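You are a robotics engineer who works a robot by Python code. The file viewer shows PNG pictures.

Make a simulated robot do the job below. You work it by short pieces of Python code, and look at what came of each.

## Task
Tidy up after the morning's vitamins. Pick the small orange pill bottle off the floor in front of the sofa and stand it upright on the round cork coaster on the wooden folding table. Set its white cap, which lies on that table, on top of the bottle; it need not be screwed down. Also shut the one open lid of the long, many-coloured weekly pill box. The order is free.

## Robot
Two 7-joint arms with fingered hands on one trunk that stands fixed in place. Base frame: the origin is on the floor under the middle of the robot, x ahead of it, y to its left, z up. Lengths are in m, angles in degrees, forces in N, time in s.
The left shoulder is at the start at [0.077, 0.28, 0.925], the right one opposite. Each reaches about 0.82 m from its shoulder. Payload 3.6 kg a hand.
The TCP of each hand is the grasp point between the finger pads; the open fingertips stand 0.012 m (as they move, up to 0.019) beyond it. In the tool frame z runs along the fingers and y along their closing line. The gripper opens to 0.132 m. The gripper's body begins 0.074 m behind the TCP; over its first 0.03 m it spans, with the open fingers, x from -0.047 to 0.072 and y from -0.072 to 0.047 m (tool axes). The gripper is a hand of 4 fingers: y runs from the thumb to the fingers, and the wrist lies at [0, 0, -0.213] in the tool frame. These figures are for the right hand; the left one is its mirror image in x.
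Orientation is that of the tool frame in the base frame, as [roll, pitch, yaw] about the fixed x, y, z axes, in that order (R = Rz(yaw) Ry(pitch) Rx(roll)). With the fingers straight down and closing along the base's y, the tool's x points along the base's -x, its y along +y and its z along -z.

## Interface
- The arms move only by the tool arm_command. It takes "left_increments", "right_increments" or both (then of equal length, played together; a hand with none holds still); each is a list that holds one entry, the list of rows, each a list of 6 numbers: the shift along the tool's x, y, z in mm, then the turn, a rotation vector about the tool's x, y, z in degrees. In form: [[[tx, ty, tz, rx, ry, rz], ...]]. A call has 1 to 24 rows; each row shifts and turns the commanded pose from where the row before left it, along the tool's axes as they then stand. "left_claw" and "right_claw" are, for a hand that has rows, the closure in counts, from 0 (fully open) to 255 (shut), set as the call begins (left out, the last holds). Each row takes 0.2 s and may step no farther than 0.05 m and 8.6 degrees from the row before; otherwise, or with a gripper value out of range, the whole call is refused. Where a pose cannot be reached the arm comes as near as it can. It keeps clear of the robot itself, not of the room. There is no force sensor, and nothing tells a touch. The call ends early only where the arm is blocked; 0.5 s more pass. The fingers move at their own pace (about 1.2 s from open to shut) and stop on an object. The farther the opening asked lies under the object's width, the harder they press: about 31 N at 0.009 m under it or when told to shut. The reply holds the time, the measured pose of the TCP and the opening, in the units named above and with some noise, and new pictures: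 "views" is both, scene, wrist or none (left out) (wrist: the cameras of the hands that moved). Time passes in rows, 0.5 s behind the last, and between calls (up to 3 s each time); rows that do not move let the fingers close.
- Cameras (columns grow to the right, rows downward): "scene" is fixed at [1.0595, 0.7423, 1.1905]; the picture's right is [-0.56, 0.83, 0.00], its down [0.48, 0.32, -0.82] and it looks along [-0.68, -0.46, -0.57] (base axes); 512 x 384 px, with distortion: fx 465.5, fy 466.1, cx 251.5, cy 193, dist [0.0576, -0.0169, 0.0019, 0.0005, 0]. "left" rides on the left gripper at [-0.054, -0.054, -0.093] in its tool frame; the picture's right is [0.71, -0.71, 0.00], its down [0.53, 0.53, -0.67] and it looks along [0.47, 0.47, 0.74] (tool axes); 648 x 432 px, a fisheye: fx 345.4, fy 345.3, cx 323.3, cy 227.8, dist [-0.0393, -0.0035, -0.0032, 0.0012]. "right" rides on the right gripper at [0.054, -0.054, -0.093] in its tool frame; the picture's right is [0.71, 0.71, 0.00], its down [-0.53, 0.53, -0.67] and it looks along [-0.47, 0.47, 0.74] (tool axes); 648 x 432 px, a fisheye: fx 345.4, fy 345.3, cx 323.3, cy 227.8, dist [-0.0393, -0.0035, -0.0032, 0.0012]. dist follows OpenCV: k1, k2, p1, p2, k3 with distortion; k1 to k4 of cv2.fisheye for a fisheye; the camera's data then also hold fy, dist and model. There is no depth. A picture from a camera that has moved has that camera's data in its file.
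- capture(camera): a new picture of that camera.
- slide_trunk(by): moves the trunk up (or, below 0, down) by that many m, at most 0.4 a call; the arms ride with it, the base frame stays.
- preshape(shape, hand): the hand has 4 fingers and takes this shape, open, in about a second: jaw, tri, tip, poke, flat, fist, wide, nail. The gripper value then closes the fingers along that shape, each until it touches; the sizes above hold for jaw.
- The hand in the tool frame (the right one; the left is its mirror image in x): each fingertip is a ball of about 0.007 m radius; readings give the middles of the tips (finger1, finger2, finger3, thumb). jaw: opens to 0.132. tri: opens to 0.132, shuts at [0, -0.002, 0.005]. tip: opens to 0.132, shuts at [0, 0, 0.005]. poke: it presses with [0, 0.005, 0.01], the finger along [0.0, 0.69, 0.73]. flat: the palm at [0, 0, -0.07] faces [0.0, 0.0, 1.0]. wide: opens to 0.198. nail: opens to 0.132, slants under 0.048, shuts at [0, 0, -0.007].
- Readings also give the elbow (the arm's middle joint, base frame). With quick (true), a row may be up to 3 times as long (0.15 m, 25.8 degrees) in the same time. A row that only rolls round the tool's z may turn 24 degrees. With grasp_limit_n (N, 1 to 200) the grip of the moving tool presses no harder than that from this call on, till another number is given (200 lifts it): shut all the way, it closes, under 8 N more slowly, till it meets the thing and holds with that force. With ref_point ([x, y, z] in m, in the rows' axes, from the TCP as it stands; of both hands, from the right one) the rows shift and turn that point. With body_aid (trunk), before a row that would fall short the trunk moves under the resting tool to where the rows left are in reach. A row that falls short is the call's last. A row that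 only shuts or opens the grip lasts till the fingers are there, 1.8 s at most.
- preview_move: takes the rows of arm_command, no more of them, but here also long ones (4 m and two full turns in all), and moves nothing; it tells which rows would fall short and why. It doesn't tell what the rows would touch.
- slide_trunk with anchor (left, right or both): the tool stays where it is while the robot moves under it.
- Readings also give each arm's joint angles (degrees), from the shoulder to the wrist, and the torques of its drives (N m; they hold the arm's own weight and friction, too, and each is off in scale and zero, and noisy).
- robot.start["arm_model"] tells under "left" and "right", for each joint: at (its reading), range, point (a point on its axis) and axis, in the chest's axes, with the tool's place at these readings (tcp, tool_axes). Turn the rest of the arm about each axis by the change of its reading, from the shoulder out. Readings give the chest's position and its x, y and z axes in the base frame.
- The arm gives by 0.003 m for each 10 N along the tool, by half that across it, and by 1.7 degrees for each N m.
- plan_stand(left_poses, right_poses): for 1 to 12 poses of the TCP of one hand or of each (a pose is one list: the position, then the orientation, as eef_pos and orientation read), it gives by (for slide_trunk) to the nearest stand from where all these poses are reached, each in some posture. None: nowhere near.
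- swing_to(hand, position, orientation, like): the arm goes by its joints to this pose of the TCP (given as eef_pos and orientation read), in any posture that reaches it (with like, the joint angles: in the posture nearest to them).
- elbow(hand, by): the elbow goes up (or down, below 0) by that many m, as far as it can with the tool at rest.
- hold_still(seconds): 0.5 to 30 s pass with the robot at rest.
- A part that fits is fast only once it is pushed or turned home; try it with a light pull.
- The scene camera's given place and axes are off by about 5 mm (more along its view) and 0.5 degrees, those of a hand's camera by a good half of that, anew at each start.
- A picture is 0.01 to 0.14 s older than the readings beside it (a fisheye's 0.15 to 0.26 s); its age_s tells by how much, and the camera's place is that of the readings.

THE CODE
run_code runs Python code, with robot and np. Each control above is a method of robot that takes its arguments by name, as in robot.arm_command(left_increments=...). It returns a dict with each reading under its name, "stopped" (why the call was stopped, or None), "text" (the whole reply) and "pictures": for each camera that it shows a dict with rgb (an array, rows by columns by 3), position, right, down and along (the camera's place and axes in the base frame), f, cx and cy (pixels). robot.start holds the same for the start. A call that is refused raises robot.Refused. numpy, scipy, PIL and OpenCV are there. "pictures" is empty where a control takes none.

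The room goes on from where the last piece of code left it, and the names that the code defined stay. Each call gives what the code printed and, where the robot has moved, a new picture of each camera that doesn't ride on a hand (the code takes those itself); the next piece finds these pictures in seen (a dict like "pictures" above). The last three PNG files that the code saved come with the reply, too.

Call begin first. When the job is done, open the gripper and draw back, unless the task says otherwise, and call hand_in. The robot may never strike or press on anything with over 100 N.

Request:
begin()

```text
The code runs in /workdir/runs/start0.
t: 0.0
left_eef_pos: [0.2951, 0.364, 0.9185]
left_orientation: [-180.0, -0.1, 180.0]
left_gripper_width: 0.1321
left_shape: jaw
left_fingertips: [[-0.0726, -0.0005, 0.0051], [-0.0002, 0.073, 0.0046], [0.0732, -0.0005, 0.0056], [0.0001, -0.0735, 0.0046]]
left_joint angles: [55.0, 98.5, 0.0, 128.9, -52.6, 113.6, -29.5]
left_joint torques: [5.77, 7.64, 3.94, -2.16, 0.03, -0.07, -0.04]
left_elbow: [0.1487, 0.5757, 0.9998]
right_eef_pos: [0.4191, 0.0046, 0.8772]
right_orientation: [180.0, 0.1, 179.9]
right_gripper_width: 0.1315
right_shape: jaw
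right_fingertips: [[0.0715, 0.0, 0.0052], [0.0003, 0.0726, 0.0052], [-0.0717, -0.0001, 0.005], [-0.0003, -0.0727, 0.0051]]
right_joint angles: [102.7, 22.6, -48.0, 91.2, 93.7, -115.2, 1.2]
right_joint torques: [15.39, 3.72, 6.02, -0.54, 0.03, 0.06, -0.17]
right_elbow: [0.394, -0.2568, 0.9681]
trunk travel left (down, up): [-0.2, 0.476]
chest position: [0.0411, 0.0004, 0.9227]
chest axes: [[0.982, 0.0003, -0.1889], [-0.0004, 1.0, -0.0001], [0.1889, 0.0001, 0.982]]
at 0 s; pictures: scene
```

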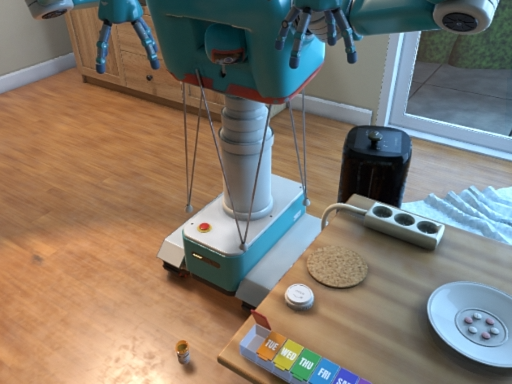

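```python
import numpy as np, cv2
from PIL import Image
print(robot.start.keys())
for k,v in robot.start.items():
    if k not in ('pictures','text'): print(k, v)
for c in ['scene','left','right']:
    r=robot.capture(camera=c)
    p=r['pictures'][c]
    print(c,{k:v for k,v in p.items() if k!='rgb'})
    im=Image.fromarray(p['rgb'])
    im=im.resize((im.width*2,im.height*2),Image.LANCZOS)
    im.save(f'{c}.png')
```

```text
dict_keys(['stopped', 'text', 't', 'left_eef_pos', 'left_orientation', 'left_gripper_width', 'left_shape', 'left_fingertips', 'left_joint angles', 'left_joint torques', 'left_elbow', 'right_eef_pos', 'right_orientation', 'right_gripper_width', 'right_shape', 'right_fingertips', 'right_joint angles', 'right_joint torques', 'right_elbow', 'trunk travel left (down, up)', 'chest position', 'chest axes', 'pictures', 'arm_model'])
stopped None
t 0.0
left_eef_pos [0.2951, 0.364, 0.9185]
left_orientation [-180.0, -0.1, 180.0]
left_gripper_width 0.1321
left_shape jaw
left_fingertips [[-0.0726, -0.0005, 0.0051], [-0.0002, 0.073, 0.0046], [0.0732, -0.0005, 0.0056], [0.0001, -0.0735, 0.0046]]
left_joint angles [55.0, 98.5, 0.0, 128.9, -52.6, 113.6, -29.5]
left_joint torques [5.77, 7.64, 3.94, -2.16, 0.03, -0.07, -0.04]
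left_elbow [0.1487, 0.5757, 0.9998]
right_eef_pos [0.4191, 0.0046, 0.8772]
right_orientation [180.0, 0.1, 179.9]
right_gripper_width 0.1315
right_shape jaw
right_fingertips [[0.0715, 0.0, 0.0052], [0.0003, 0.0726, 0.0052], [-0.0717, -0.0001, 0.005], [-0.0003, -0.0727, 0.0051]]
right_joint angles [102.7, 22.6, -48.0, 91.2, 93.7, -115.2, 1.2]
right_joint torques [15.39, 3.72, 6.02, -0.54, 0.03, 0.06, -0.17]
right_elbow [0.394, -0.2568, 0.9681]
trunk travel left (down, up) [-0.2, 0.476]
chest position [0.0411, 0.0004, 0.9227]
chest axes [[0.982, 0.0003, -0.1889], [-0.0004, 1.0, -0.0001], [0.1889, 0.0001, 0.982]]
arm_model {'left': {'at': [54.97, 98.45, 0.04, 128.9, -52.61, 113.59, -29.49], 'range': [[-66.0, 170.0], [-23.0, 147.0], [-147.0, 147.0], [2.0, 144.0], [-164.0, 164.0], [-115.0, 115.0], [-172.0, 172.0]], 'point': [[0.0189, 0.2145, 0.0014], [0.0353, 0.28, 0.0096], [0.0469, 0.3708, 0.0291], [0.0907, 0.5756, 0.0976], [0.1379, 0.5197, 0.1608], [0.21, 0.3635, 0.2544], [0.2204, 0.3635, 0.2004]], 'axis': [[0.0003, -0.9553, -0.2956], [0.5733, -0.242, 0.7828], [-0.1241, -0.97, -0.209], [0.8103, 0.0225, -0.5857], [-0.3678, 0.7975, -0.4782], [0.8545, 0.4927, 0.1644], [-0.1889, -0.0001, 0.982]], 'slides': [False, False, False, False, False, False, False], 'tcp': [0.2502, 0.3635, 0.0454], 'tool_axes': [[-0.982, -0.0004, -0.1889], [-0.0004, 1.0, 0.0], [0.1889, 0.0001, -0.982]]}, 'right': {'at': [102.7, 22.61, -47.98, 91.19, 93.69, -115.2, 1.18], 'range': [[-66.0, 170.0], [-23.0, 147.0], [-147.0, 147.0], [2.0, 144.0], [-164.0, 164.0], [-115.0, 115.0], [-172.0, 172.0]], 'point': [[0.0189, -0.2146, 0.0013], [0.0385, -0.2754, 0.0248], [0.1293, -0.2778, 0.0471], [0.3391, -0.257, 0.1113], [0.3582, -0.1739, 0.1567], [0.3388, 0.0032, 0.238], [0.3492, 0.0033, 0.184]], 'axis': [[-0.0003, -0.9554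, 0.2955], [0.2208, -0.2882, -0.9318], [0.9709, -0.0255, 0.238], [-0.2259, -0.4266, 0.8758], [-0.0993, 0.9044, 0.415], [0.9816, 0.0207, 0.1897], [0.1897, 0.0005, -0.9818]], 'slides': [False, False, False, False, False, False, False], 'tcp': [0.3791, 0.0034, 0.029], 'tool_axes': [[-0.9818, -0.0001, -0.1897], [-0.0002, 1.0, 0.0005], [0.1897, 0.0005, -0.9818]]}}
scene {'position': array([1.0595, 0.7423, 1.1905]), 'right': array([-0.5564,  0.8309,  0.    ]), 'down': array([ 0.4776,  0.3198, -0.8183]), 'along': array([-0.6799, -0.4553, -0.5747]), 'f': 465.5, 'cx': 251.5, 'cy': 193.0, 'fy': 466.1, 'dist': array([ 0.0576, -0.0169,  0.0019,  0.0005,  0.    ]), 'model': 'radial', 'age_s': 0.095}
left {'position': array([0.3506, 0.309 , 1.0106]), 'right': array([-7.053e-01, -7.090e-01,  5.000e-04]), 'down': array([-0.5259,  0.5237,  0.6701]), 'along': array([-0.4754,  0.4724, -0.7422]), 'f': 345.4, 'cx': 323.3, 'cy': 227.8, 'fy': 345.3, 'dist': array([-0.0393, -0.0035, -0.0032,  0.0012]), 'model': 'fisheye', 'age_s': 0.212}
right {'position': array([ 0.3643, -0.0494,  0.9712]), 'right': array([-0.707 ,  0.7072, -0.0018]), 'down': array([0.5255, 0.527 , 0.6679]), 'along': array([ 0.4734,  0.4712, -0.7442]), 'f': 345.4, 'cx': 323.3, 'cy': 227.8, 'fy': 345.3, 'dist': array([-0.0393, -0.0035, -0.0032,  0.0012]), 'model': 'fisheye', 'age_s': 0.231}
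at 0 s; pictures: scene.png, left.png, right.png
```

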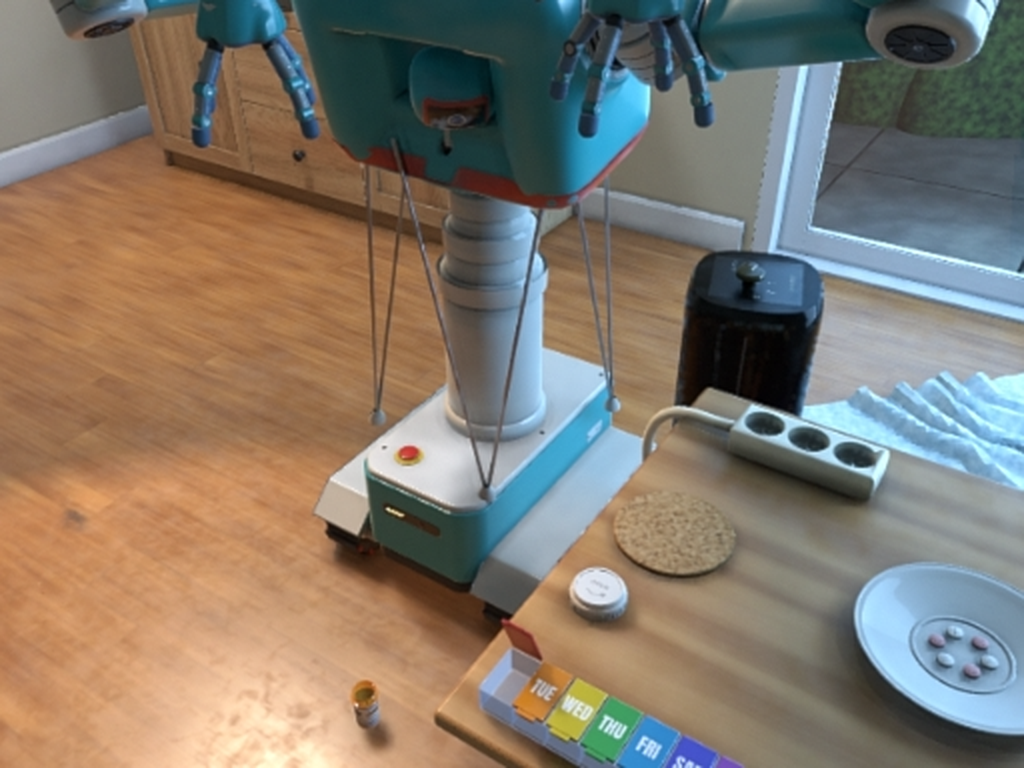

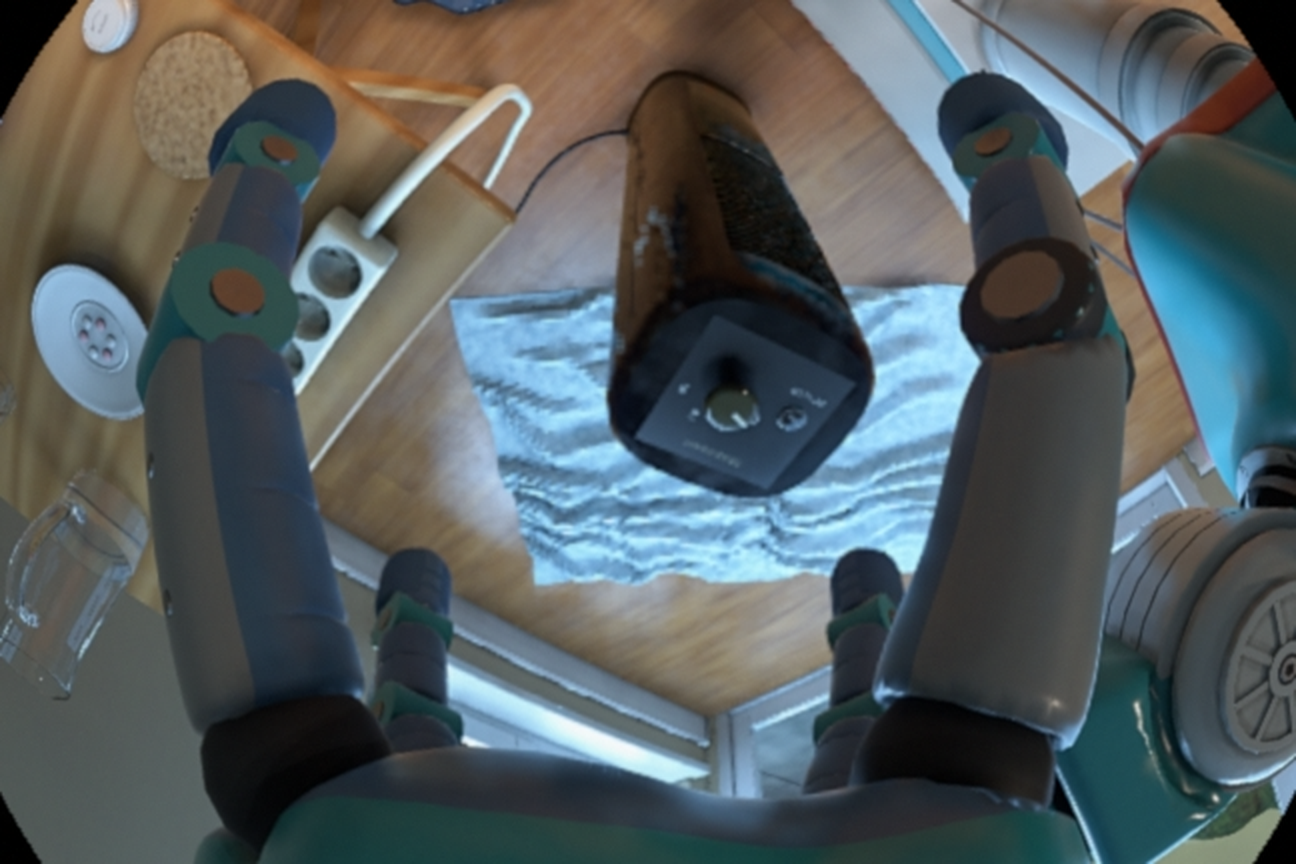

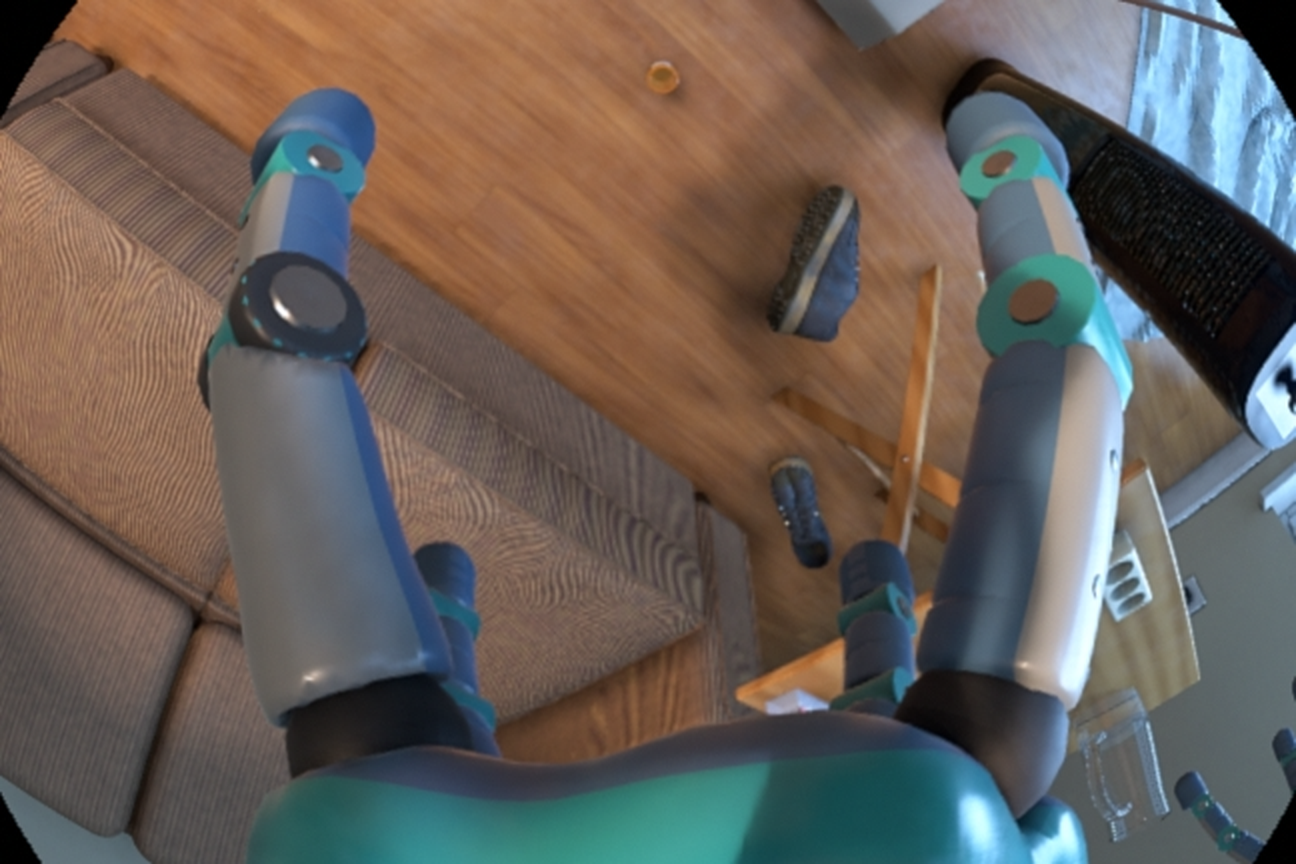

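```python
from scipy.spatial.transform import Rotation as Rot
import pickle
def camR(p): return np.array([p['right'],p['down'],p['along']],float).T
def Kmat(p): return np.array([[p['f'],0,p['cx']],[0,p['fy'],p['cy']],[0,0,1.]])
def ray(p,u,v):
    pts=np.array([[[u,v]]],float)
    if p['model']=='fisheye':
        xd=(u-p['cx'])/p['f']; yd=(v-p['cy'])/p['fy']
        rd=np.hypot(xd,yd); k=p['dist']; th=rd
        for _ in range(30):
            f=th*(1+k[0]*th**2+k[1]*th**4+k[2]*th**6+k[3]*th**8)-rd
            df=1+3*k[0]*th**2+5*k[1]*th**4+7*k[2]*th**6+9*k[3]*th**8
            th-=f/df
        d=np.array([np.sin(th)*xd/max(rd,1e-9),np.sin(th)*yd/max(rd,1e-9),np.cos(th)])
    else:
        n=cv2.undistortPoints(pts,Kmat(p),np.array(p['dist'],float))[0,0]
        d=np.array([n[0],n[1],1.])
    d=camR(p)@d
    return np.array(p['position'],float),d/np.linalg.norm(d)
def proj(p,X):
    X=np.atleast_2d(np.array(X,float))
    c=(X-p['position'])@camR(p)
    if p['model']=='fisheye':
        r=np.hypot(c[:,0],c[:,1]); th=np.arctan2(r,c[:,2]); k=p['dist']
        td=th*(1+k[0]*th**2+k[1]*th**4+k[2]*th**6+k[3]*th**8)
        s=td/np.maximum(r,1e-9)
        return np.c_[p['cx']+p['f']*s*c[:,0],p['cy']+p['fy']*s*c[:,1]]
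    o,_=cv2.projectPoints(c,np.zeros(3),np.zeros(3),Kmat(p),np.array(p['dist'],float))
    return o[:,0]
def onz(p,u,v,z):
    o,d=ray(p,u,v); return o+d*(z-o[2])/d[2]
def tri(obs):
    A=np.zeros((3,3));b=np.zeros(3); rs=[]
    for p,u,v in obs:
        o,d=ray(p,u,v); M=np.eye(3)-np.outer(d,d); A+=M;b+=M@o; rs.append((o,M))
    X=np.linalg.solve(A,b)
    return X,[round(float(np.linalg.norm(M@(X-o))),4) for o,M in rs]
def cap(c): return robot.capture(camera=c)['pictures'][c]
def save(p,name,box=None,s=2,marks=None,grid=None):
    im=p['rgb'] if isinstance(p,dict) else p
    x0,y0=0,0
    if box is not None:
        x0,y0,x1,y1=[int(b) for b in box]; x0=max(x0,0);y0=max(y0,0); im=im[y0:y1,x0:x1]
    im=cv2.resize(np.ascontiguousarray(im),None,fx=s,fy=s,interpolation=cv2.INTER_CUBIC)
    if grid:
        for x in range((x0//grid+1)*grid,x0+im.shape[1]//s,grid):
            X=int((x-x0+.5)*s); cv2.line(im,(X,0),(X,8),(255,255,0),1); cv2.putText(im,str(x),(X-12,20),0,0.4,(255,255,0),1)
        for y in range((y0//grid+1)*grid,y0+im.shape[0]//s,grid):
            Y=int((y-y0+.5)*s); cv2.line(im,(0,Y),(8,Y),(255,255,0),1); cv2.putText(im,str(y),(10,Y+4),0,0.4,(255,255,0),1)
    if marks is not None:
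        for u,v in marks:
            cv2.circle(im,(int((u-x0+.5)*s),int((v-y0+.5)*s)),2,(255,0,255),-1)
    Image.fromarray(im).save(name)
S0=cap('scene');L0=cap('left');R0=cap('right')
np.set_printoptions(precision=4,suppress=True)
print('bottle top',tri([(S0,182,345.5),(R0,331,38)]))
print('bottle base',onz(S0,184,360,0))
print('coaster',tri([(S0,337,266),(L0,97,52)]))
print('cap',tri([(S0,299,293),(L0,53,11)]))
print('plate',tri([(S0,481,326),(L0,48,168)]))
print('corner',tri([(S0,355,194),(L0,257,107)]))
print('corner2',tri([(S0,217,357),(R0,368,346)]))
save(S0,'a.png',(150,260,400,384),5,grid=10)
save(R0,'b.png',(300,10,360,70),10,grid=10)
```

```text
bottle top (array([0.4605, 0.0861, 0.0402]), [0.0093, 0.0093])
bottle base [0.467  0.1074 0.    ]
coaster (array([0.5117, 0.5405, 0.6422]), [0.0055, 0.0055])
cap (array([0.6083, 0.5222, 0.6542]), [0.0045, 0.0045])
plate (array([0.517 , 0.7635, 0.6508]), [0.0049, 0.0049])
corner (array([0.2944, 0.4767, 0.6344]), [0.0082, 0.0082])
corner2 (array([0.7516, 0.4741, 0.625 ]), [0.0033, 0.0033])
at 0 s; pictures: a.png, b.png
```

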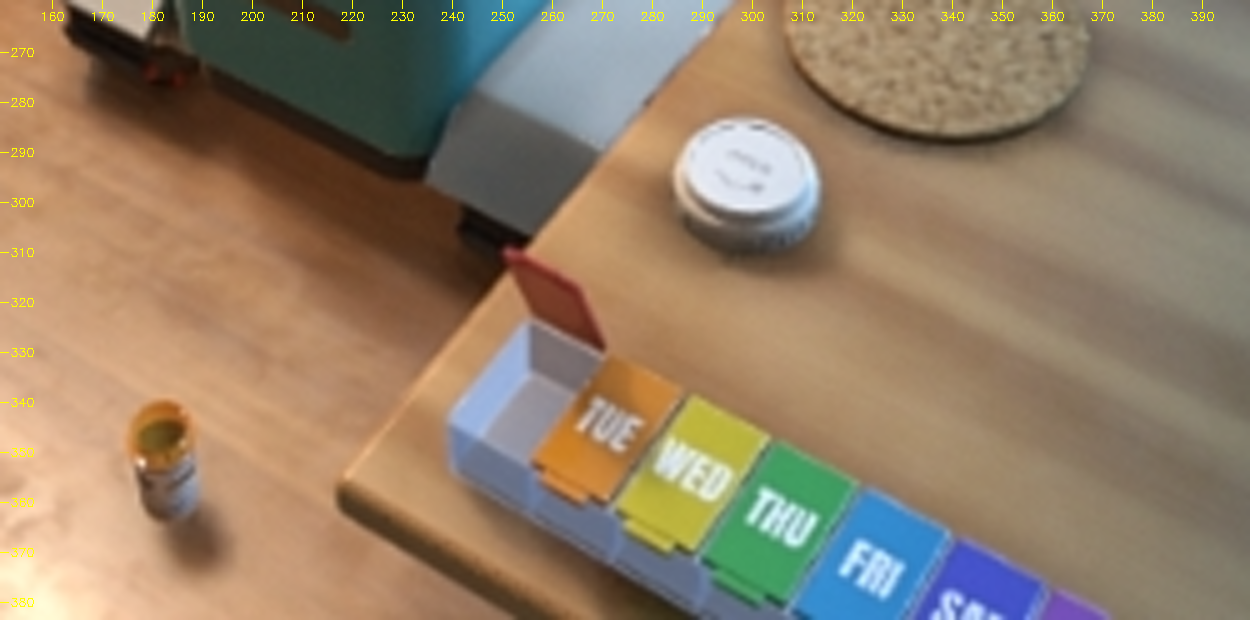

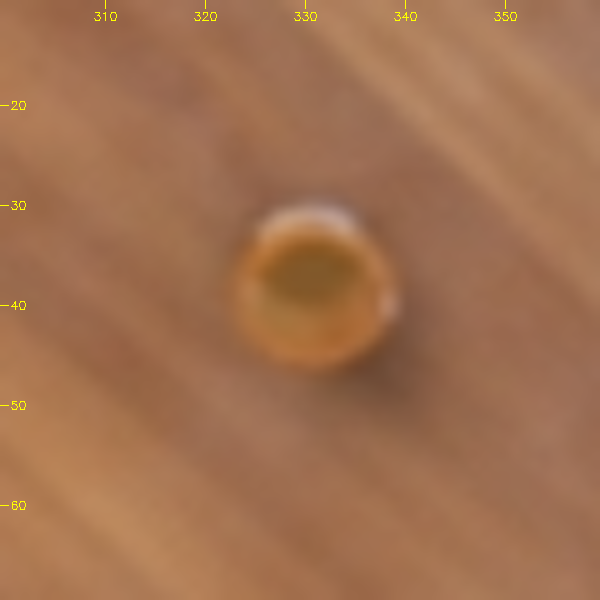

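```python
print('fan knob',tri([(S0,375,136),(L0,366,204)]))
for nm,(u,v) in dict(f1=(305,200),f2=(380,247),f3=(436,185),f4=(362,150)).items(): print(nm,onz(L0,u,v,0.62))
print('shoe',onz(R0,418,94,0.03),onz(R0,400,168,0.03),onz(R0,400,250,0.03))
print('sofa front',onz(R0,180,116,0),onz(R0,348,247,0), onz(R0,60,35,0))
print('table legs',onz(R0,467,134,0),onz(R0,388,199,0))
print('base corner',onz(R0,431,24,0.08))
for yaw in [180,135,90,45,0,-45,-90,-135]:
    for hand in ['left','right']:
        r=robot.plan_stand(**{hand+'_poses':[[0.46,0.09,0.035,180,0,yaw]]})
        print(hand,yaw,r['text'][:300])
```

```text
fan knob (array([0.1344, 0.4526, 0.6912]), [0.0032, 0.0032])
f1 [0.1567 0.5384 0.62  ]
f2 [0.0057 0.522  0.62  ]
f3 [0.0452 0.3853 0.62  ]
f4 [0.1611 0.4267 0.62  ]
shoe [0.3995 0.3717 0.03  ] [0.6016 0.5379 0.03  ] [0.8312 0.8451 0.03  ]
sofa front [ 0.9668 -0.097   0.    ] [0.9851 0.7079 0.    ] [ 0.9928 -0.6772 -0.    ]
table legs [0.3548 0.6061 0.    ] [0.7211 0.6308 0.    ]
base corner [0.2403 0.2139 0.08  ]
left 180 by: None
right 180 by: None
left 135 by: None
right 135 by: None
left 90 by: None
right 90 by: None
left 45 by: None
right 45 by: None
left 0 by: None
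right 0 by: None
left -45 by: None
right -45 by: None
left -90 by: None
right -90 by: None
left -135 by: None
right -135 by: None
at 0 s; pictures: scene
```

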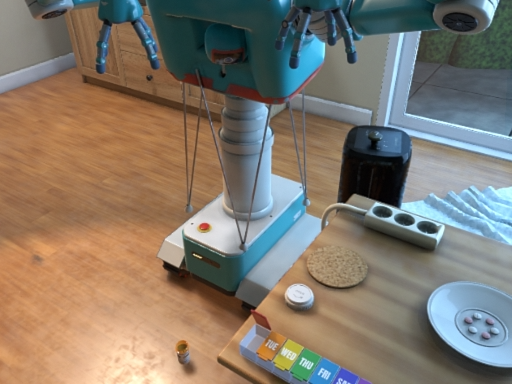

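```python
def rpy(R): return Rot.from_matrix(R).as_euler('xyz',degrees=True)
def Rm(o): return Rot.from_euler('xyz',o,degrees=True).as_matrix()
Rdown=Rm([180,0,180])
def Rtilt(az,tilt,roll=0):
    # fingers tilt from straight down toward azimuth az; roll about tool z
    a=np.radians(az); axis=np.array([np.sin(a),-np.cos(a),0])
    return Rot.from_rotvec(axis*np.radians(tilt)).as_matrix()@Rdown@Rot.from_euler('z',roll,degrees=True).as_matrix()
print(Rtilt(0,20)[:,2])
import time
t0=time.time()
for hand,az in [('left',-26),('right',44)]:
  for z in [0.035,0.06,0.1,0.15]:
    out=[]
    for tilt in [0,10,20,30,40]:
        r=robot.plan_stand(**{hand+'_poses':[[0.46,0.09,z,*rpy(Rtilt(az,tilt))]]})
        out.append((tilt,r.get('by')))
    print(hand,z,out,time.time()-t0)
print(r)
```

```text
[ 0.342   0.     -0.9397]
left 0.035 [(0, None), (10, None), (20, -0.2), (30, -0.2), (40, -0.2)] 0.5841360092163086
left 0.06 [(0, None), (10, -0.2), (20, -0.2), (30, -0.2), (40, -0.2)] 1.1623618602752686
left 0.1 [(0, -0.2), (10, -0.2), (20, -0.2), (30, -0.2), (40, -0.2)] 1.7332947254180908
left 0.15 [(0, -0.2), (10, -0.2), (20, -0.2), (30, -0.2), (40, -0.2)] 2.3129448890686035
right 0.035 [(0, None), (10, None), (20, None), (30, None), (40, None)] 2.8998682498931885
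right 0.06 [(0, None), (10, None), (20, None), (30, None), (40, None)] 3.4996285438537598
right 0.1 [(0, None), (10, None), (20, None), (30, None), (40, None)] 4.077680587768555
right 0.15 [(0, None), (10, None), (20, -0.2), (30, -0.2), (40, -0.2)] 4.682514190673828
{'stopped': None, 'text': 'by: -0.2', 'by': -0.2, 'pictures': {}}
at 0 s; pictures: scene
```

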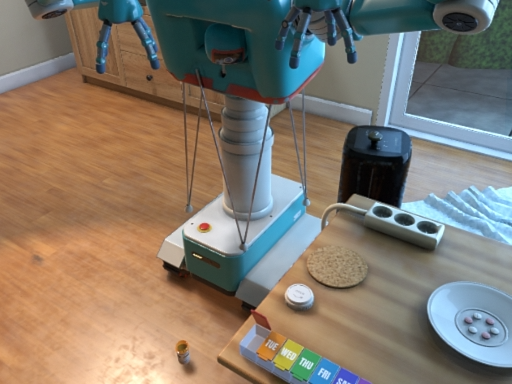

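```python
print('jug top',tri([(L0,15,330),(R0,572,410)]),'jug base',tri([(L0,55,258),(R0,552,352)]))
state={}
def upd(r):
    global last
    if 'left_eef_pos' in r or 'right_eef_pos' in r:
        state.update({k:v for k,v in r.items() if k not in('pictures',)})
    last=r
    return r
upd(robot.start)
def pose(h='left'): return np.array(state[h+'_eef_pos'],float),Rm(state[h+'_orientation'])
def rows_between(p0,R0_,p1,R1,step=0.03,astep=6.0,nmin=1):
    rv=Rot.from_matrix(R0_.T@R1).as_rotvec()
    n=max(nmin,int(np.ceil(np.linalg.norm(p1-p0)/step)),int(np.ceil(np.degrees(np.linalg.norm(rv))/astep)))
    rows=[];R=R0_
    for i in range(n):
        d=R.T@((p1-p0)/n)
        rows.append([*(d*1000).tolist(),*np.degrees(rv/n).tolist()])
        R=R@Rot.from_rotvec(rv/n).as_matrix()
    return rows
def show(h='left'):
    print('t',state.get('t'),h,state[h+'_eef_pos'],state[h+'_orientation'],'w',state[h+'_gripper_width'],'q',state[h+'_joint angles'],'elb',state[h+'_elbow'],'stopped',state.get('stopped'))
def move(p1=None,R1=None,h='left',step=0.03,astep=6.0,claw=None,nmin=1,quiet=False,**kw):
    p0,R0_=pose(h)
    p1=p0 if p1 is None else np.array(p1,float); R1=R0_ if R1 is None else R1
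    rows=rows_between(p0,R0_,p1,R1,step,astep,nmin)
    for i in range(0,len(rows),24):
        a={h+'_increments':[rows[i:i+24]]}
        if claw is not None: a[h+'_claw']=int(claw)
        r=upd(robot.arm_command(**a,**kw))
        if r['stopped']: print('STOPPED',r['text']); break
    if not quiet: show(h)
    return r
def prev(p1,R1=None,h='left',step=0.03,astep=6.0):
    p0,R0_=pose(h); R1=R0_ if R1 is None else R1
    rows=rows_between(p0,R0_,np.array(p1,float),R1,step,astep)
    if len(rows)>24: rows=rows_between(p0,R0_,np.array(p1,float),R1,9,999,24)
    r=robot.preview_move(**{h+'_increments':[rows]}); print(r['text']); return r
r=prev([0.52,0.50,0.86],Rdown)
print(r.keys())
```

```text
jug top (array([0.4507, 0.9731, 0.8409]), [0.0096, 0.0096]) jug base (array([0.4648, 1.0916, 0.5976]), [0.0041, 0.0041])
every row is in reach
left fingertips at the last pose, as now bent (base frame): [[0.593, 0.5, 0.856], [0.52, 0.573, 0.856], [0.447, 0.499, 0.856], [0.52, 0.427, 0.856]]
dict_keys(['stopped', 'text', 'every row is in reach', 'left fingertips at the last pose, as now bent (base frame)', 'pictures'])
at 0 s; pictures: scene
```

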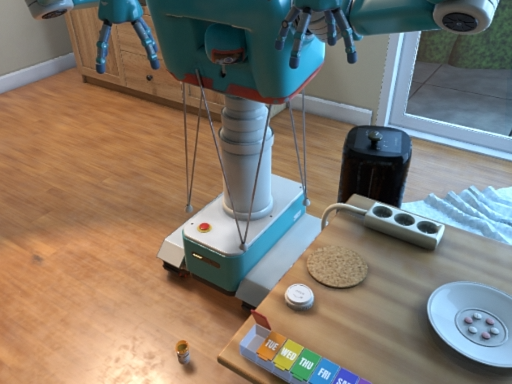

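```python
views={}
def snap(name,wait=0.5):
    if wait: upd(robot.hold_still(seconds=wait))
    p=cap('left'); p['tcp']=pose('left'); views[name]=p
    return p
move([0.52,0.50,0.86],Rdown)
p=snap('A'); save(p,'a.png',grid=50)
```

```text
t 2.9 left [0.5198, 0.5, 0.8609] [-180.0, -0.1, 180.0] w 0.1321 q [83.4, 82.4, -49.9, 75.4, -86.3, 108.3, -75.7] elb [0.2464, 0.5379, 0.9855] stopped None
at 3 s; pictures: scene, a.png
```

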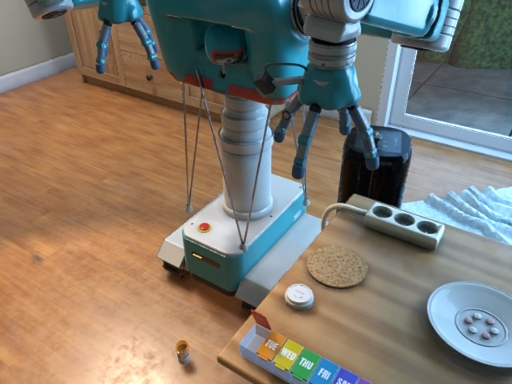

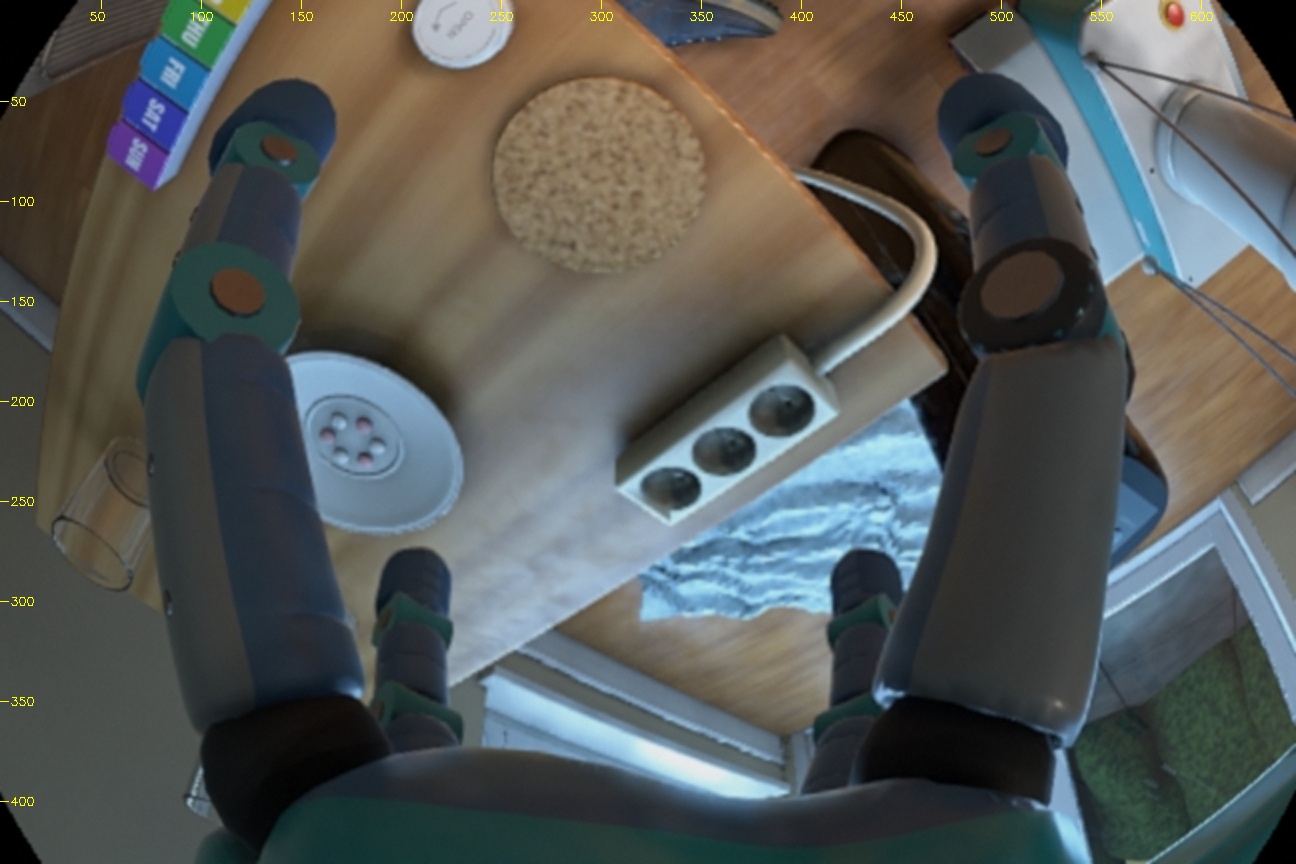

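```python
move([0.60,0.49,0.76],Rdown)
p=snap('B'); save(p,'a.png',grid=50)
r=prev([0.69,0.48,0.76],Rdown)
if 'every row is in reach' in r:
    move([0.69,0.48,0.76],Rdown)
    p=snap('C'); save(p,'b.png',grid=50)
```

```text
t 5.1 left [0.5992, 0.4912, 0.7606] [-180.0, -0.2, -179.9] w 0.1321 q [82.2, 65.7, -55.3, 54.0, -95.1, 97.9, -84.2] elb [0.311, 0.4898, 0.9396] stopped None
left hand would fall short: row 3, 4 (row 3: the arm is stretched; short by 0.019 m and 0.0 degrees; no clear posture reaches the last pose from here; it does with the tool turned by [21.0, -21.0, 0.0] degrees about the base axes; with body_aid the robot looks for a place from which the rows are in reach)
left fingertips at the last pose, as now bent (base frame): [[0.764, 0.479, 0.755], [0.691, 0.552, 0.755], [0.618, 0.479, 0.755], [0.691, 0.406, 0.755]]
at 6 s; pictures: scene, a.png
```

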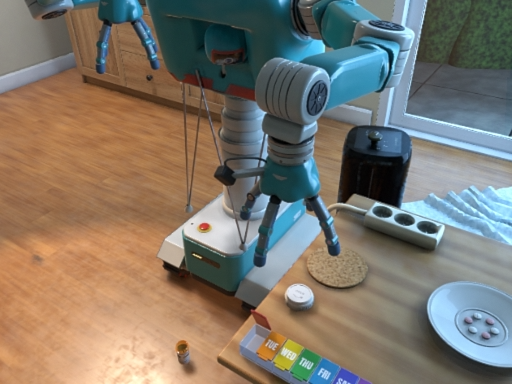

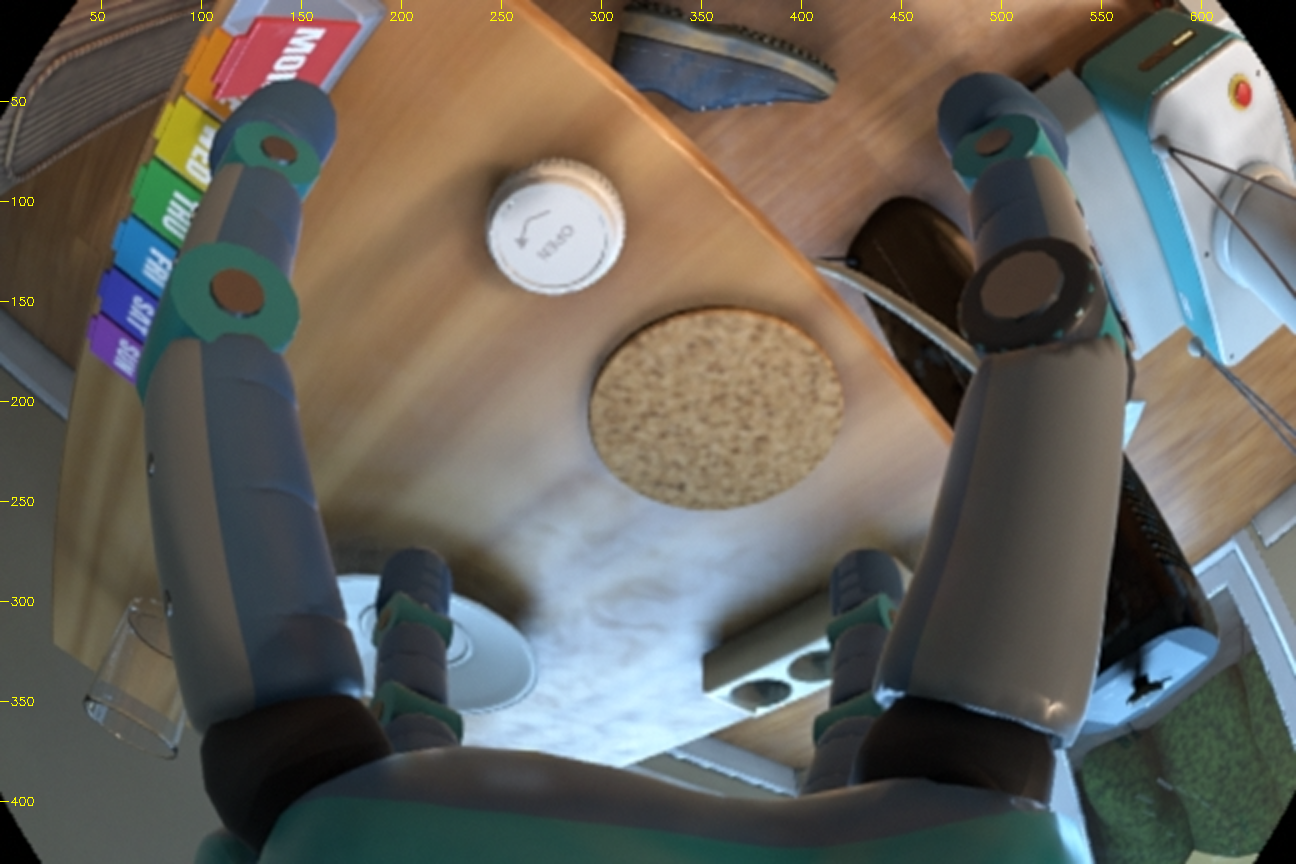

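```python
def Rz(a): return Rot.from_euler('z',a,degrees=True).as_matrix()
r=prev([0.61,0.49,0.76],Rz(-70)@Rdown)
if 'every row is in reach' in r:
    move([0.61,0.49,0.76],Rz(-70)@Rdown)
    p=snap('C'); save(p,'a.png',grid=50)
```

```text
every row is in reach
left fingertips at the last pose, as now bent (base frame): [[0.636, 0.42, 0.754], [0.68, 0.514, 0.755], [0.586, 0.557, 0.754], [0.543, 0.464, 0.754]]
t 8.3 left [0.6106, 0.4876, 0.7596] [179.9, 0.0, 109.9] w 0.1321 q [84.3, 63.5, -57.7, 49.6, -95.0, 96.8, -156.2] elb [0.3192, 0.4764, 0.9408] stopped None
at 9 s; pictures: scene, a.png
```

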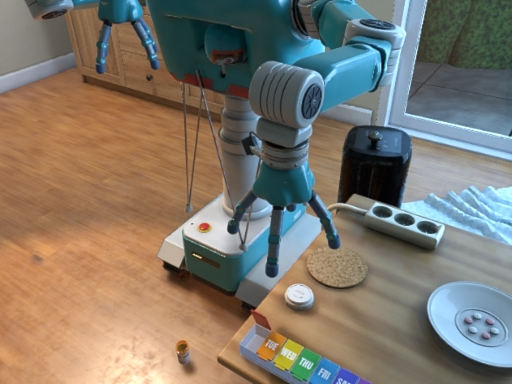

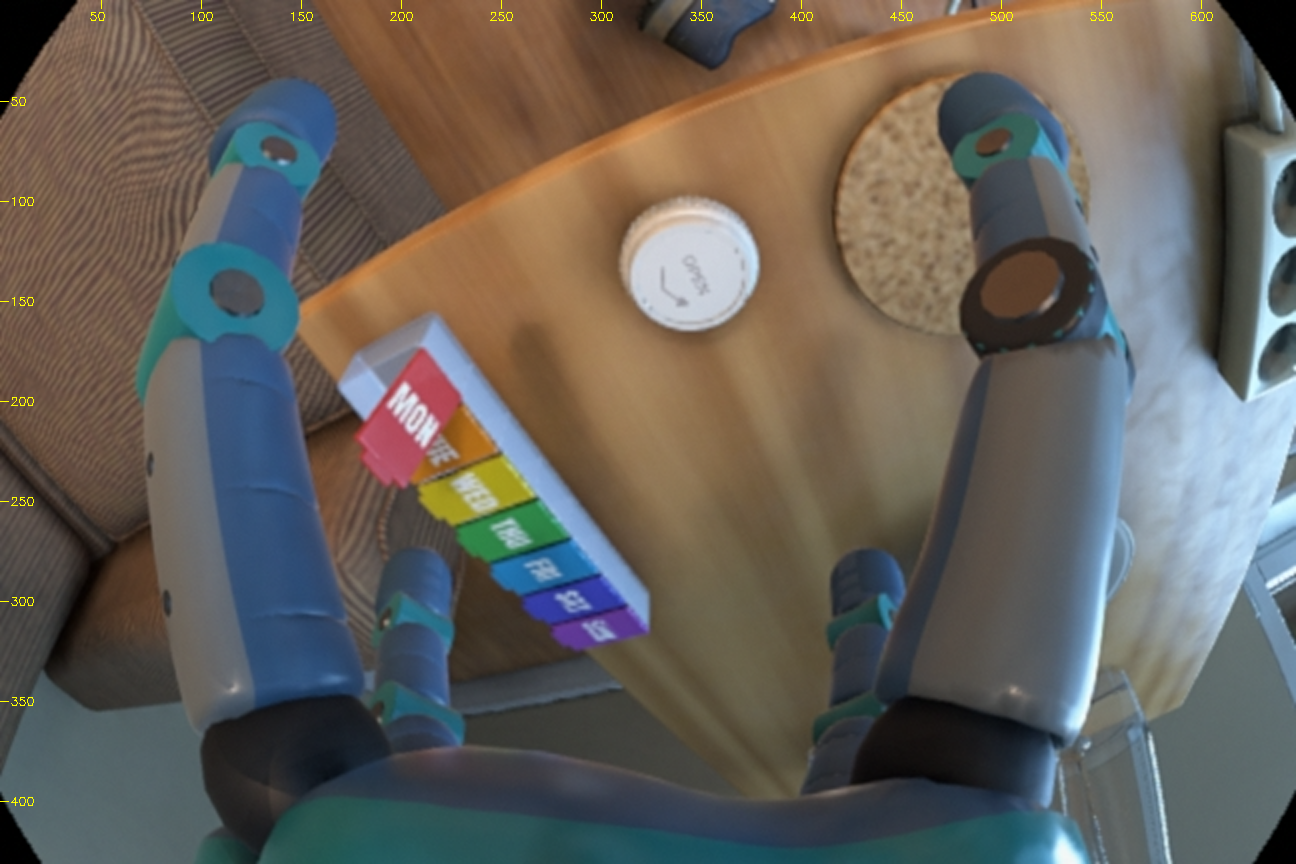

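```python
for nm,a,pp in [('D',-30,[0.575,0.50,0.74]),('E',45,[0.575,0.53,0.76]),('F',135,[0.575,0.555,0.76]),('G',215,[0.575,0.53,0.76])]:
    r=prev(pp,Rz(a)@Rdown)
    if 'every row is in reach' in r:
        move(pp,Rz(a)@Rdown)
        snap(nm)
ims=[views[k]['rgb'] for k in 'DEFG' if k in views]
while len(ims)<4: ims.append(np.zeros_like(ims[0]))
Image.fromarray(np.vstack([np.hstack(ims[:2]),np.hstack(ims[2:])])).save('a.png')
```

```text
every row is in reach
left fingertips at the last pose, as now bent (base frame): [[0.639, 0.465, 0.735], [0.612, 0.564, 0.735], [0.512, 0.538, 0.734], [0.539, 0.438, 0.734]]
t 10.6 left [0.5749, 0.5015, 0.741] [179.8, 0.0, 150.3] w 0.1321 q [76.6, 71.5, -55.4, 63.7, -92.3, 94.3, -110.8] elb [0.2835, 0.5158, 0.9328] stopped None
every row is in reach
left fingertips at the last pose, as now bent (base frame): [[0.627, 0.581, 0.754], [0.524, 0.581, 0.754], [0.524, 0.478, 0.754], [0.627, 0.478, 0.754]]
t 14.1 left [0.5756, 0.5284, 0.7591] [-179.8, 0.0, -135.3] w 0.1321 q [78.5, 71.9, -54.5, 57.5, -92.9, 96.7, -42.4] elb [0.2865, 0.5123, 0.9394] stopped None
every row is in reach
left fingertips at the last pose, as now bent (base frame): [[0.523, 0.608, 0.755], [0.523, 0.504, 0.755], [0.627, 0.505, 0.756], [0.626, 0.608, 0.756]]
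t 18.2 left [0.5746, 0.5557, 0.7602] [-179.8, 0.0, -45.0] w 0.1321 q [78.8, 71.4, -53.7, 51.5, -94.4, 97.0, 42.4] elb [0.2869, 0.5137, 0.9414] stopped None
every row is in reach
left fingertips at the last pose, as now bent (base frame): [[0.515, 0.489, 0.756], [0.617, 0.471, 0.756], [0.635, 0.573, 0.755], [0.533, 0.59, 0.755]]
t 21.8 left [0.5744, 0.5301, 0.7614] [-180.0, 0.3, 35.4] w 0.1321 q [77.9, 71.2, -52.1, 56.7, -94.5, 98.2, 127.8] elb [0.2856, 0.5115, 0.9385] stopped None
at 22 s; pictures: scene, a.png
```

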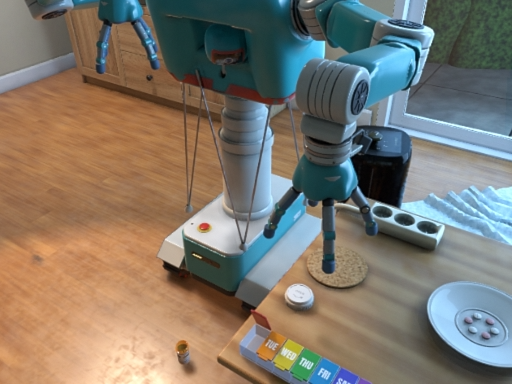

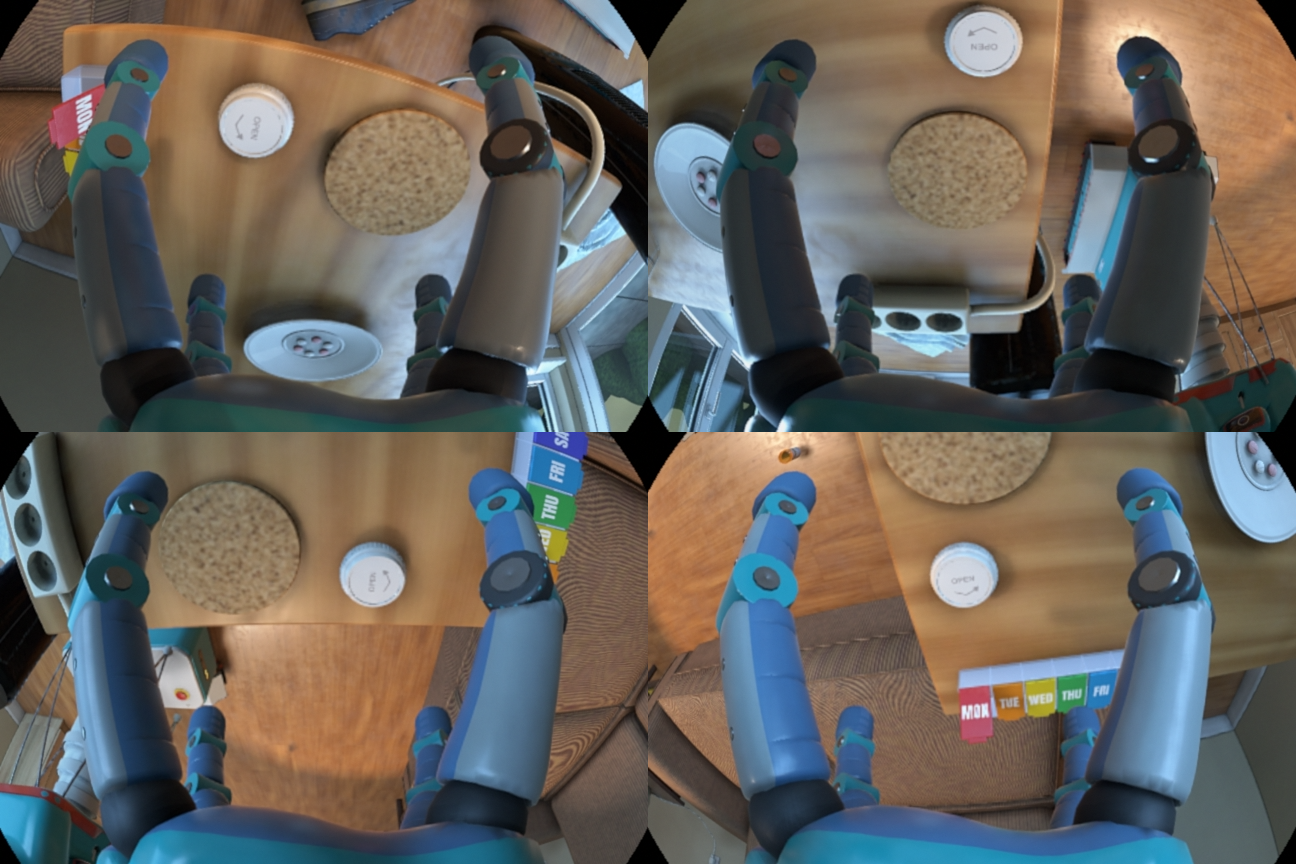

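```python
def rect(p,c,half,res,z=None):
    n=int(round(2*half/res))+1
    g=(np.arange(n)-(n-1)/2)*res
    X,Y=np.meshgrid(c[0]+g,c[1]-g)
    P=np.c_[X.ravel(),Y.ravel(),np.full(X.size,c[2])]
    uv=proj(p,P).astype(np.float32)
    return cv2.remap(p['rgb'],uv[:,0].reshape(n,n),uv[:,1].reshape(n,n),cv2.INTER_CUBIC)
print('cap',tri([(views['B'],276,120),(views['C'],343.5,138),(views['D'],255,127),(views['E'],336,43),(views['F'],376,149),(views['G'],316,149)]))
print('coaster',tri([(views['A'],299,88),(views['B'],358,207),(views['D'],397,175),(views['E'],310,172),(views['F'],229,116)]))
row1=[rect(views[k],[0.512,0.545,0.64],0.06,0.0006) for k in 'ABCDEFG']
row2=[rect(views[k],[0.608,0.527,0.655],0.03,0.0003) for k in 'ABCDEFG']
Image.fromarray(np.vstack([np.hstack(row1),np.hstack(row2)])).save('a.png')
```

```text
cap (array([0.6111, 0.5209, 0.6465]), [0.0023, 0.0015, 0.0011, 0.0017, 0.0003, 0.0019])
coaster (array([0.5104, 0.5402, 0.6317]), [0.0027, 0.0022, 0.0009, 0.0007, 0.0023])
at 22 s; pictures: a.png
```

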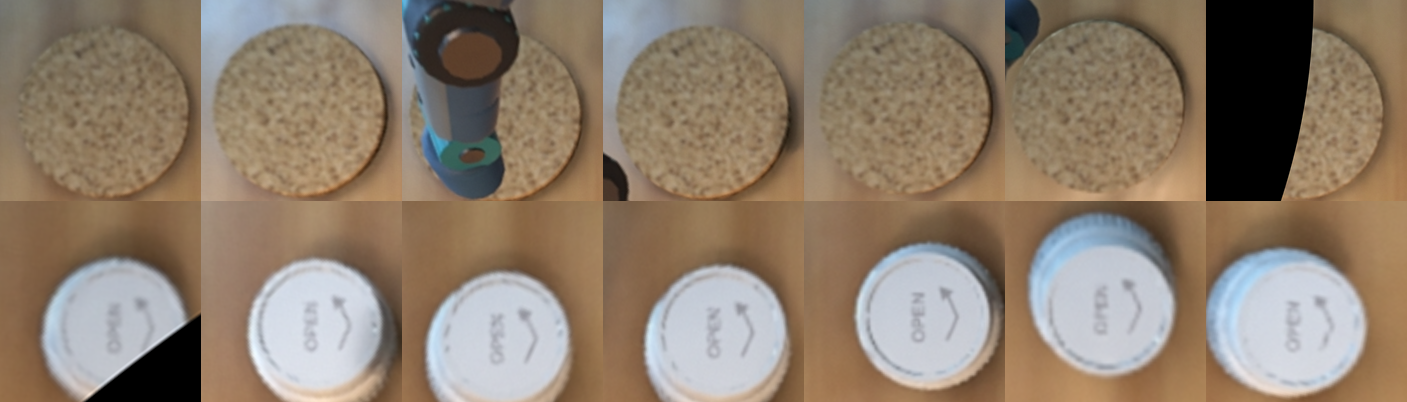

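```python
from scipy.optimize import least_squares
views['L0']=L0; L0['tcp']=(np.array(robot.start['left_eef_pos']),Rm(robot.start['left_orientation']))
def gray(im):
    g=cv2.cvtColor(im,cv2.COLOR_RGB2GRAY).astype(np.float32)
    return cv2.GaussianBlur(g,(0,0),1.0)-cv2.GaussianBlur(g,(0,0),8)
def match(seed,ref,keys,half=0.012,search=0.007,res=0.0003,thr=0.7):
    T=gray(rect(views[ref],seed,half+search,res)); m=int(round(search/res)); T=T[m:-m,m:-m]
    out={ref:proj(views[ref],seed)[0]}
    for k in keys:
        if k==ref: continue
        I=gray(rect(views[k],seed,half+search,res))
        s=cv2.matchTemplate(I,T,cv2.TM_CCOEFF_NORMED)
        _,mx,_,(x,y)=cv2.minMaxLoc(s)
        if mx<thr or x in(0,s.shape[1]-1) or y in(0,s.shape[0]-1): continue
        dx=0.5*(s[y,x-1]-s[y,x+1])/(s[y,x-1]-2*s[y,x]+s[y,x+1]); dy=0.5*(s[y-1,x]-s[y+1,x])/(s[y-1,x]-2*s[y,x]+s[y+1,x])
        P=np.array(seed)+np.array([(x+dx-m)*res,-(y+dy-m)*res,0])
        out[k]=proj(views[k],P)[0]
    return out
tracks=[];seeds=[]
keys=list('ABCDEFG')
for dx in(-0.028,0,0.028):
    for dy in(-0.028,0,0.028):
        if dx and dy: dx_,dy_=dx*0.8,dy*0.8
        else: dx_,dy_=dx,dy
        s=[0.5104+dx_,0.5402+dy_,0.632]; t=match(s,'D',keys,thr=0.6); tracks.append(t);seeds.append(s)
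s=[0.6111,0.5209,0.6465]; tracks.append(match(s,'D',keys,half=0.011,thr=0.6)); seeds.append(s)
print('THU',tri([(views['C'],254,266),(views['G'],423,264),(views['F'],548,77),(views['B'],87,104)]))
print('FRI',tri([(views['C'],270,284),(views['G'],452,261),(views['F'],557,36),(views['B'],77,131),(views['A'],86,37)]))
print('plate',tri([(views['A'],177,220),(views['D'],314,344),(views['E'],66,187),(L0,48,168)]))
for t in tracks: print(list(t))
```

```text
THU (array([0.7266, 0.5931, 0.6582]), [0.0016, 0.0008, 0.0013, 0.0028])
FRI (array([0.7283, 0.6223, 0.6563]), [0.0018, 0.0031, 0.0021, 0.0014, 0.0003])
plate (array([0.5182, 0.7614, 0.6471]), [0.0014, 0.0026, 0.0023, 0.0017])
['D', 'A', 'B', 'E', 'F']
['D', 'A', 'B', 'E', 'F']
['D', 'A', 'B', 'E', 'F']
['D', 'A', 'B', 'E', 'F']
['D', 'A', 'B', 'E', 'F']
['D', 'A', 'B', 'E', 'F']
['D', 'A', 'B', 'C', 'E', 'F', 'G']
['D', 'A', 'B', 'C', 'E', 'F', 'G']
['D', 'A', 'B', 'C', 'E', 'F', 'G']
['D', 'B', 'C', 'E', 'F', 'G']
at 22 s; pictures: none, as the robot has not moved
```

```python
for y,ref in [(0.564,'G'),(0.593,'G'),(0.622,'G'),(0.651,'C'),(0.68,'C')]:
    s=[0.727,y,0.657]; t=match(s,ref,keys,half=0.011,thr=0.65); print(list(t))
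    if len(t)>1: tracks.append(t); seeds.append(s)
s=[0.5182,0.7614,0.645]; t=match(s,'A',keys+['L0'],half=0.02,thr=0.6); print(list(t)); tracks.append(t); seeds.append(s)
def corr(p,he,dv=None):
    # he: 3 shift (cam axes), 3 rotvec (cam axes)
    q=dict(p); R=camR(p); pos=np.array(p['position'])+R@he[:3]; R=R@Rot.from_rotvec(he[3:6]).as_matrix()
    if dv is not None:
        pos=pos+dv[:3]; R=Rot.from_rotvec(dv[3:]).as_matrix()@R
    q['position']=pos; q['right'],q['down'],q['along']=R.T
    return q
def bundle(tracks,seeds,keys):
    nk=len(keys)
    def f(x):
        he=x[:6]; dv=x[6:6+6*nk].reshape(nk,6); P=x[6+6*nk:].reshape(-1,3)
        res=[]
        for i,k in enumerate(keys):
            q=corr(views[k],he,dv[i]); idx=[j for j,t in enumerate(tracks) if k in t]
            if idx: res.append(((proj(q,P[idx])-np.array([tracks[j][k] for j in idx]))/0.3).ravel())
        res.append(he[:3]/0.003); res.append(he[3:]/np.radians(0.35))
        res.append((dv[:,:3]/0.0004).ravel()); res.append((dv[:,3:]/np.radians(0.08)).ravel())
        return np.concatenate(res)
    x0=np.r_[np.zeros(6+6*nk),np.ravel(seeds)]
    s=least_squares(f,x0,loss='soft_l1',x_scale=0.001)
    cov=np.linalg.inv(s.jac.T@s.jac)
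    return s.x[:6],s.x[6:6+6*nk].reshape(nk,6),s.x[6+6*nk:].reshape(-1,3),s.fun,np.sqrt(np.diag(cov))
HE,DV,P,fun,sd=bundle(tracks,seeds,keys+['L0'])
print(HE[:3]*1000,np.degrees(HE[3:]),'sd',sd[:3]*1000,np.degrees(sd[3:6]),'rms',np.sqrt(np.mean(fun**2)))
print(np.c_[DV[:,:3]*1000,np.degrees(DV[:,3:])]); print(P)
```

```text
['G', 'C']
['G', 'A', 'B', 'C', 'F']
['G', 'A', 'B', 'C', 'F']
['C', 'A', 'B']
['C', 'A', 'B']
['A', 'D', 'L0']
[2.8739 3.5478 3.0571] [-0.1756 -0.4308  0.1611] sd [0.5389 3.6136 4.0004] [0.1047 0.1734 0.1583] rms 0.32156024875791994
[[ 0.0939 -0.1382  0.1086 -0.0178 -0.0228 -0.0494]
 [ 0.3597 -0.1371 -0.1237 -0.0127 -0.0482 -0.0316]
 [ 0.2636  0.3644  0.347   0.0705 -0.0163 -0.0118]
 [-0.3547  0.1001 -0.0517 -0.0051  0.0311  0.0644]
 [-0.0407  0.0294 -0.0819 -0.0031 -0.0046  0.008 ]
 [-0.0036 -0.3425 -0.5752 -0.031   0.0165  0.0154]
 [-0.4519  0.0945  0.1694  0.0257  0.0118  0.0001]
 [ 0.0301  0.0328  0.0557  0.0269 -0.0143 -0.0055]]
[[0.4934 0.5155 0.6487]
 [0.4884 0.536  0.6487]
 [0.4936 0.5566 0.6488]
 [0.5139 0.5102 0.6487]
 [0.514  0.5359 0.6487]
 [0.5141 0.5617 0.6488]
 [0.5345 0.5152 0.6487]
 [0.5397 0.5358 0.6487]
 [0.5347 0.5564 0.6487]
 [0.6066 0.5196 0.6583]
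 [0.7197 0.5628 0.6684]
 [0.72   0.5903 0.6683]
 [0.72   0.6176 0.6684]
 [0.7215 0.6443 0.6687]
 [0.7211 0.6711 0.6692]
 [0.5168 0.7589 0.652 ]]
at 22 s; pictures: none, as the robot has not moved
```

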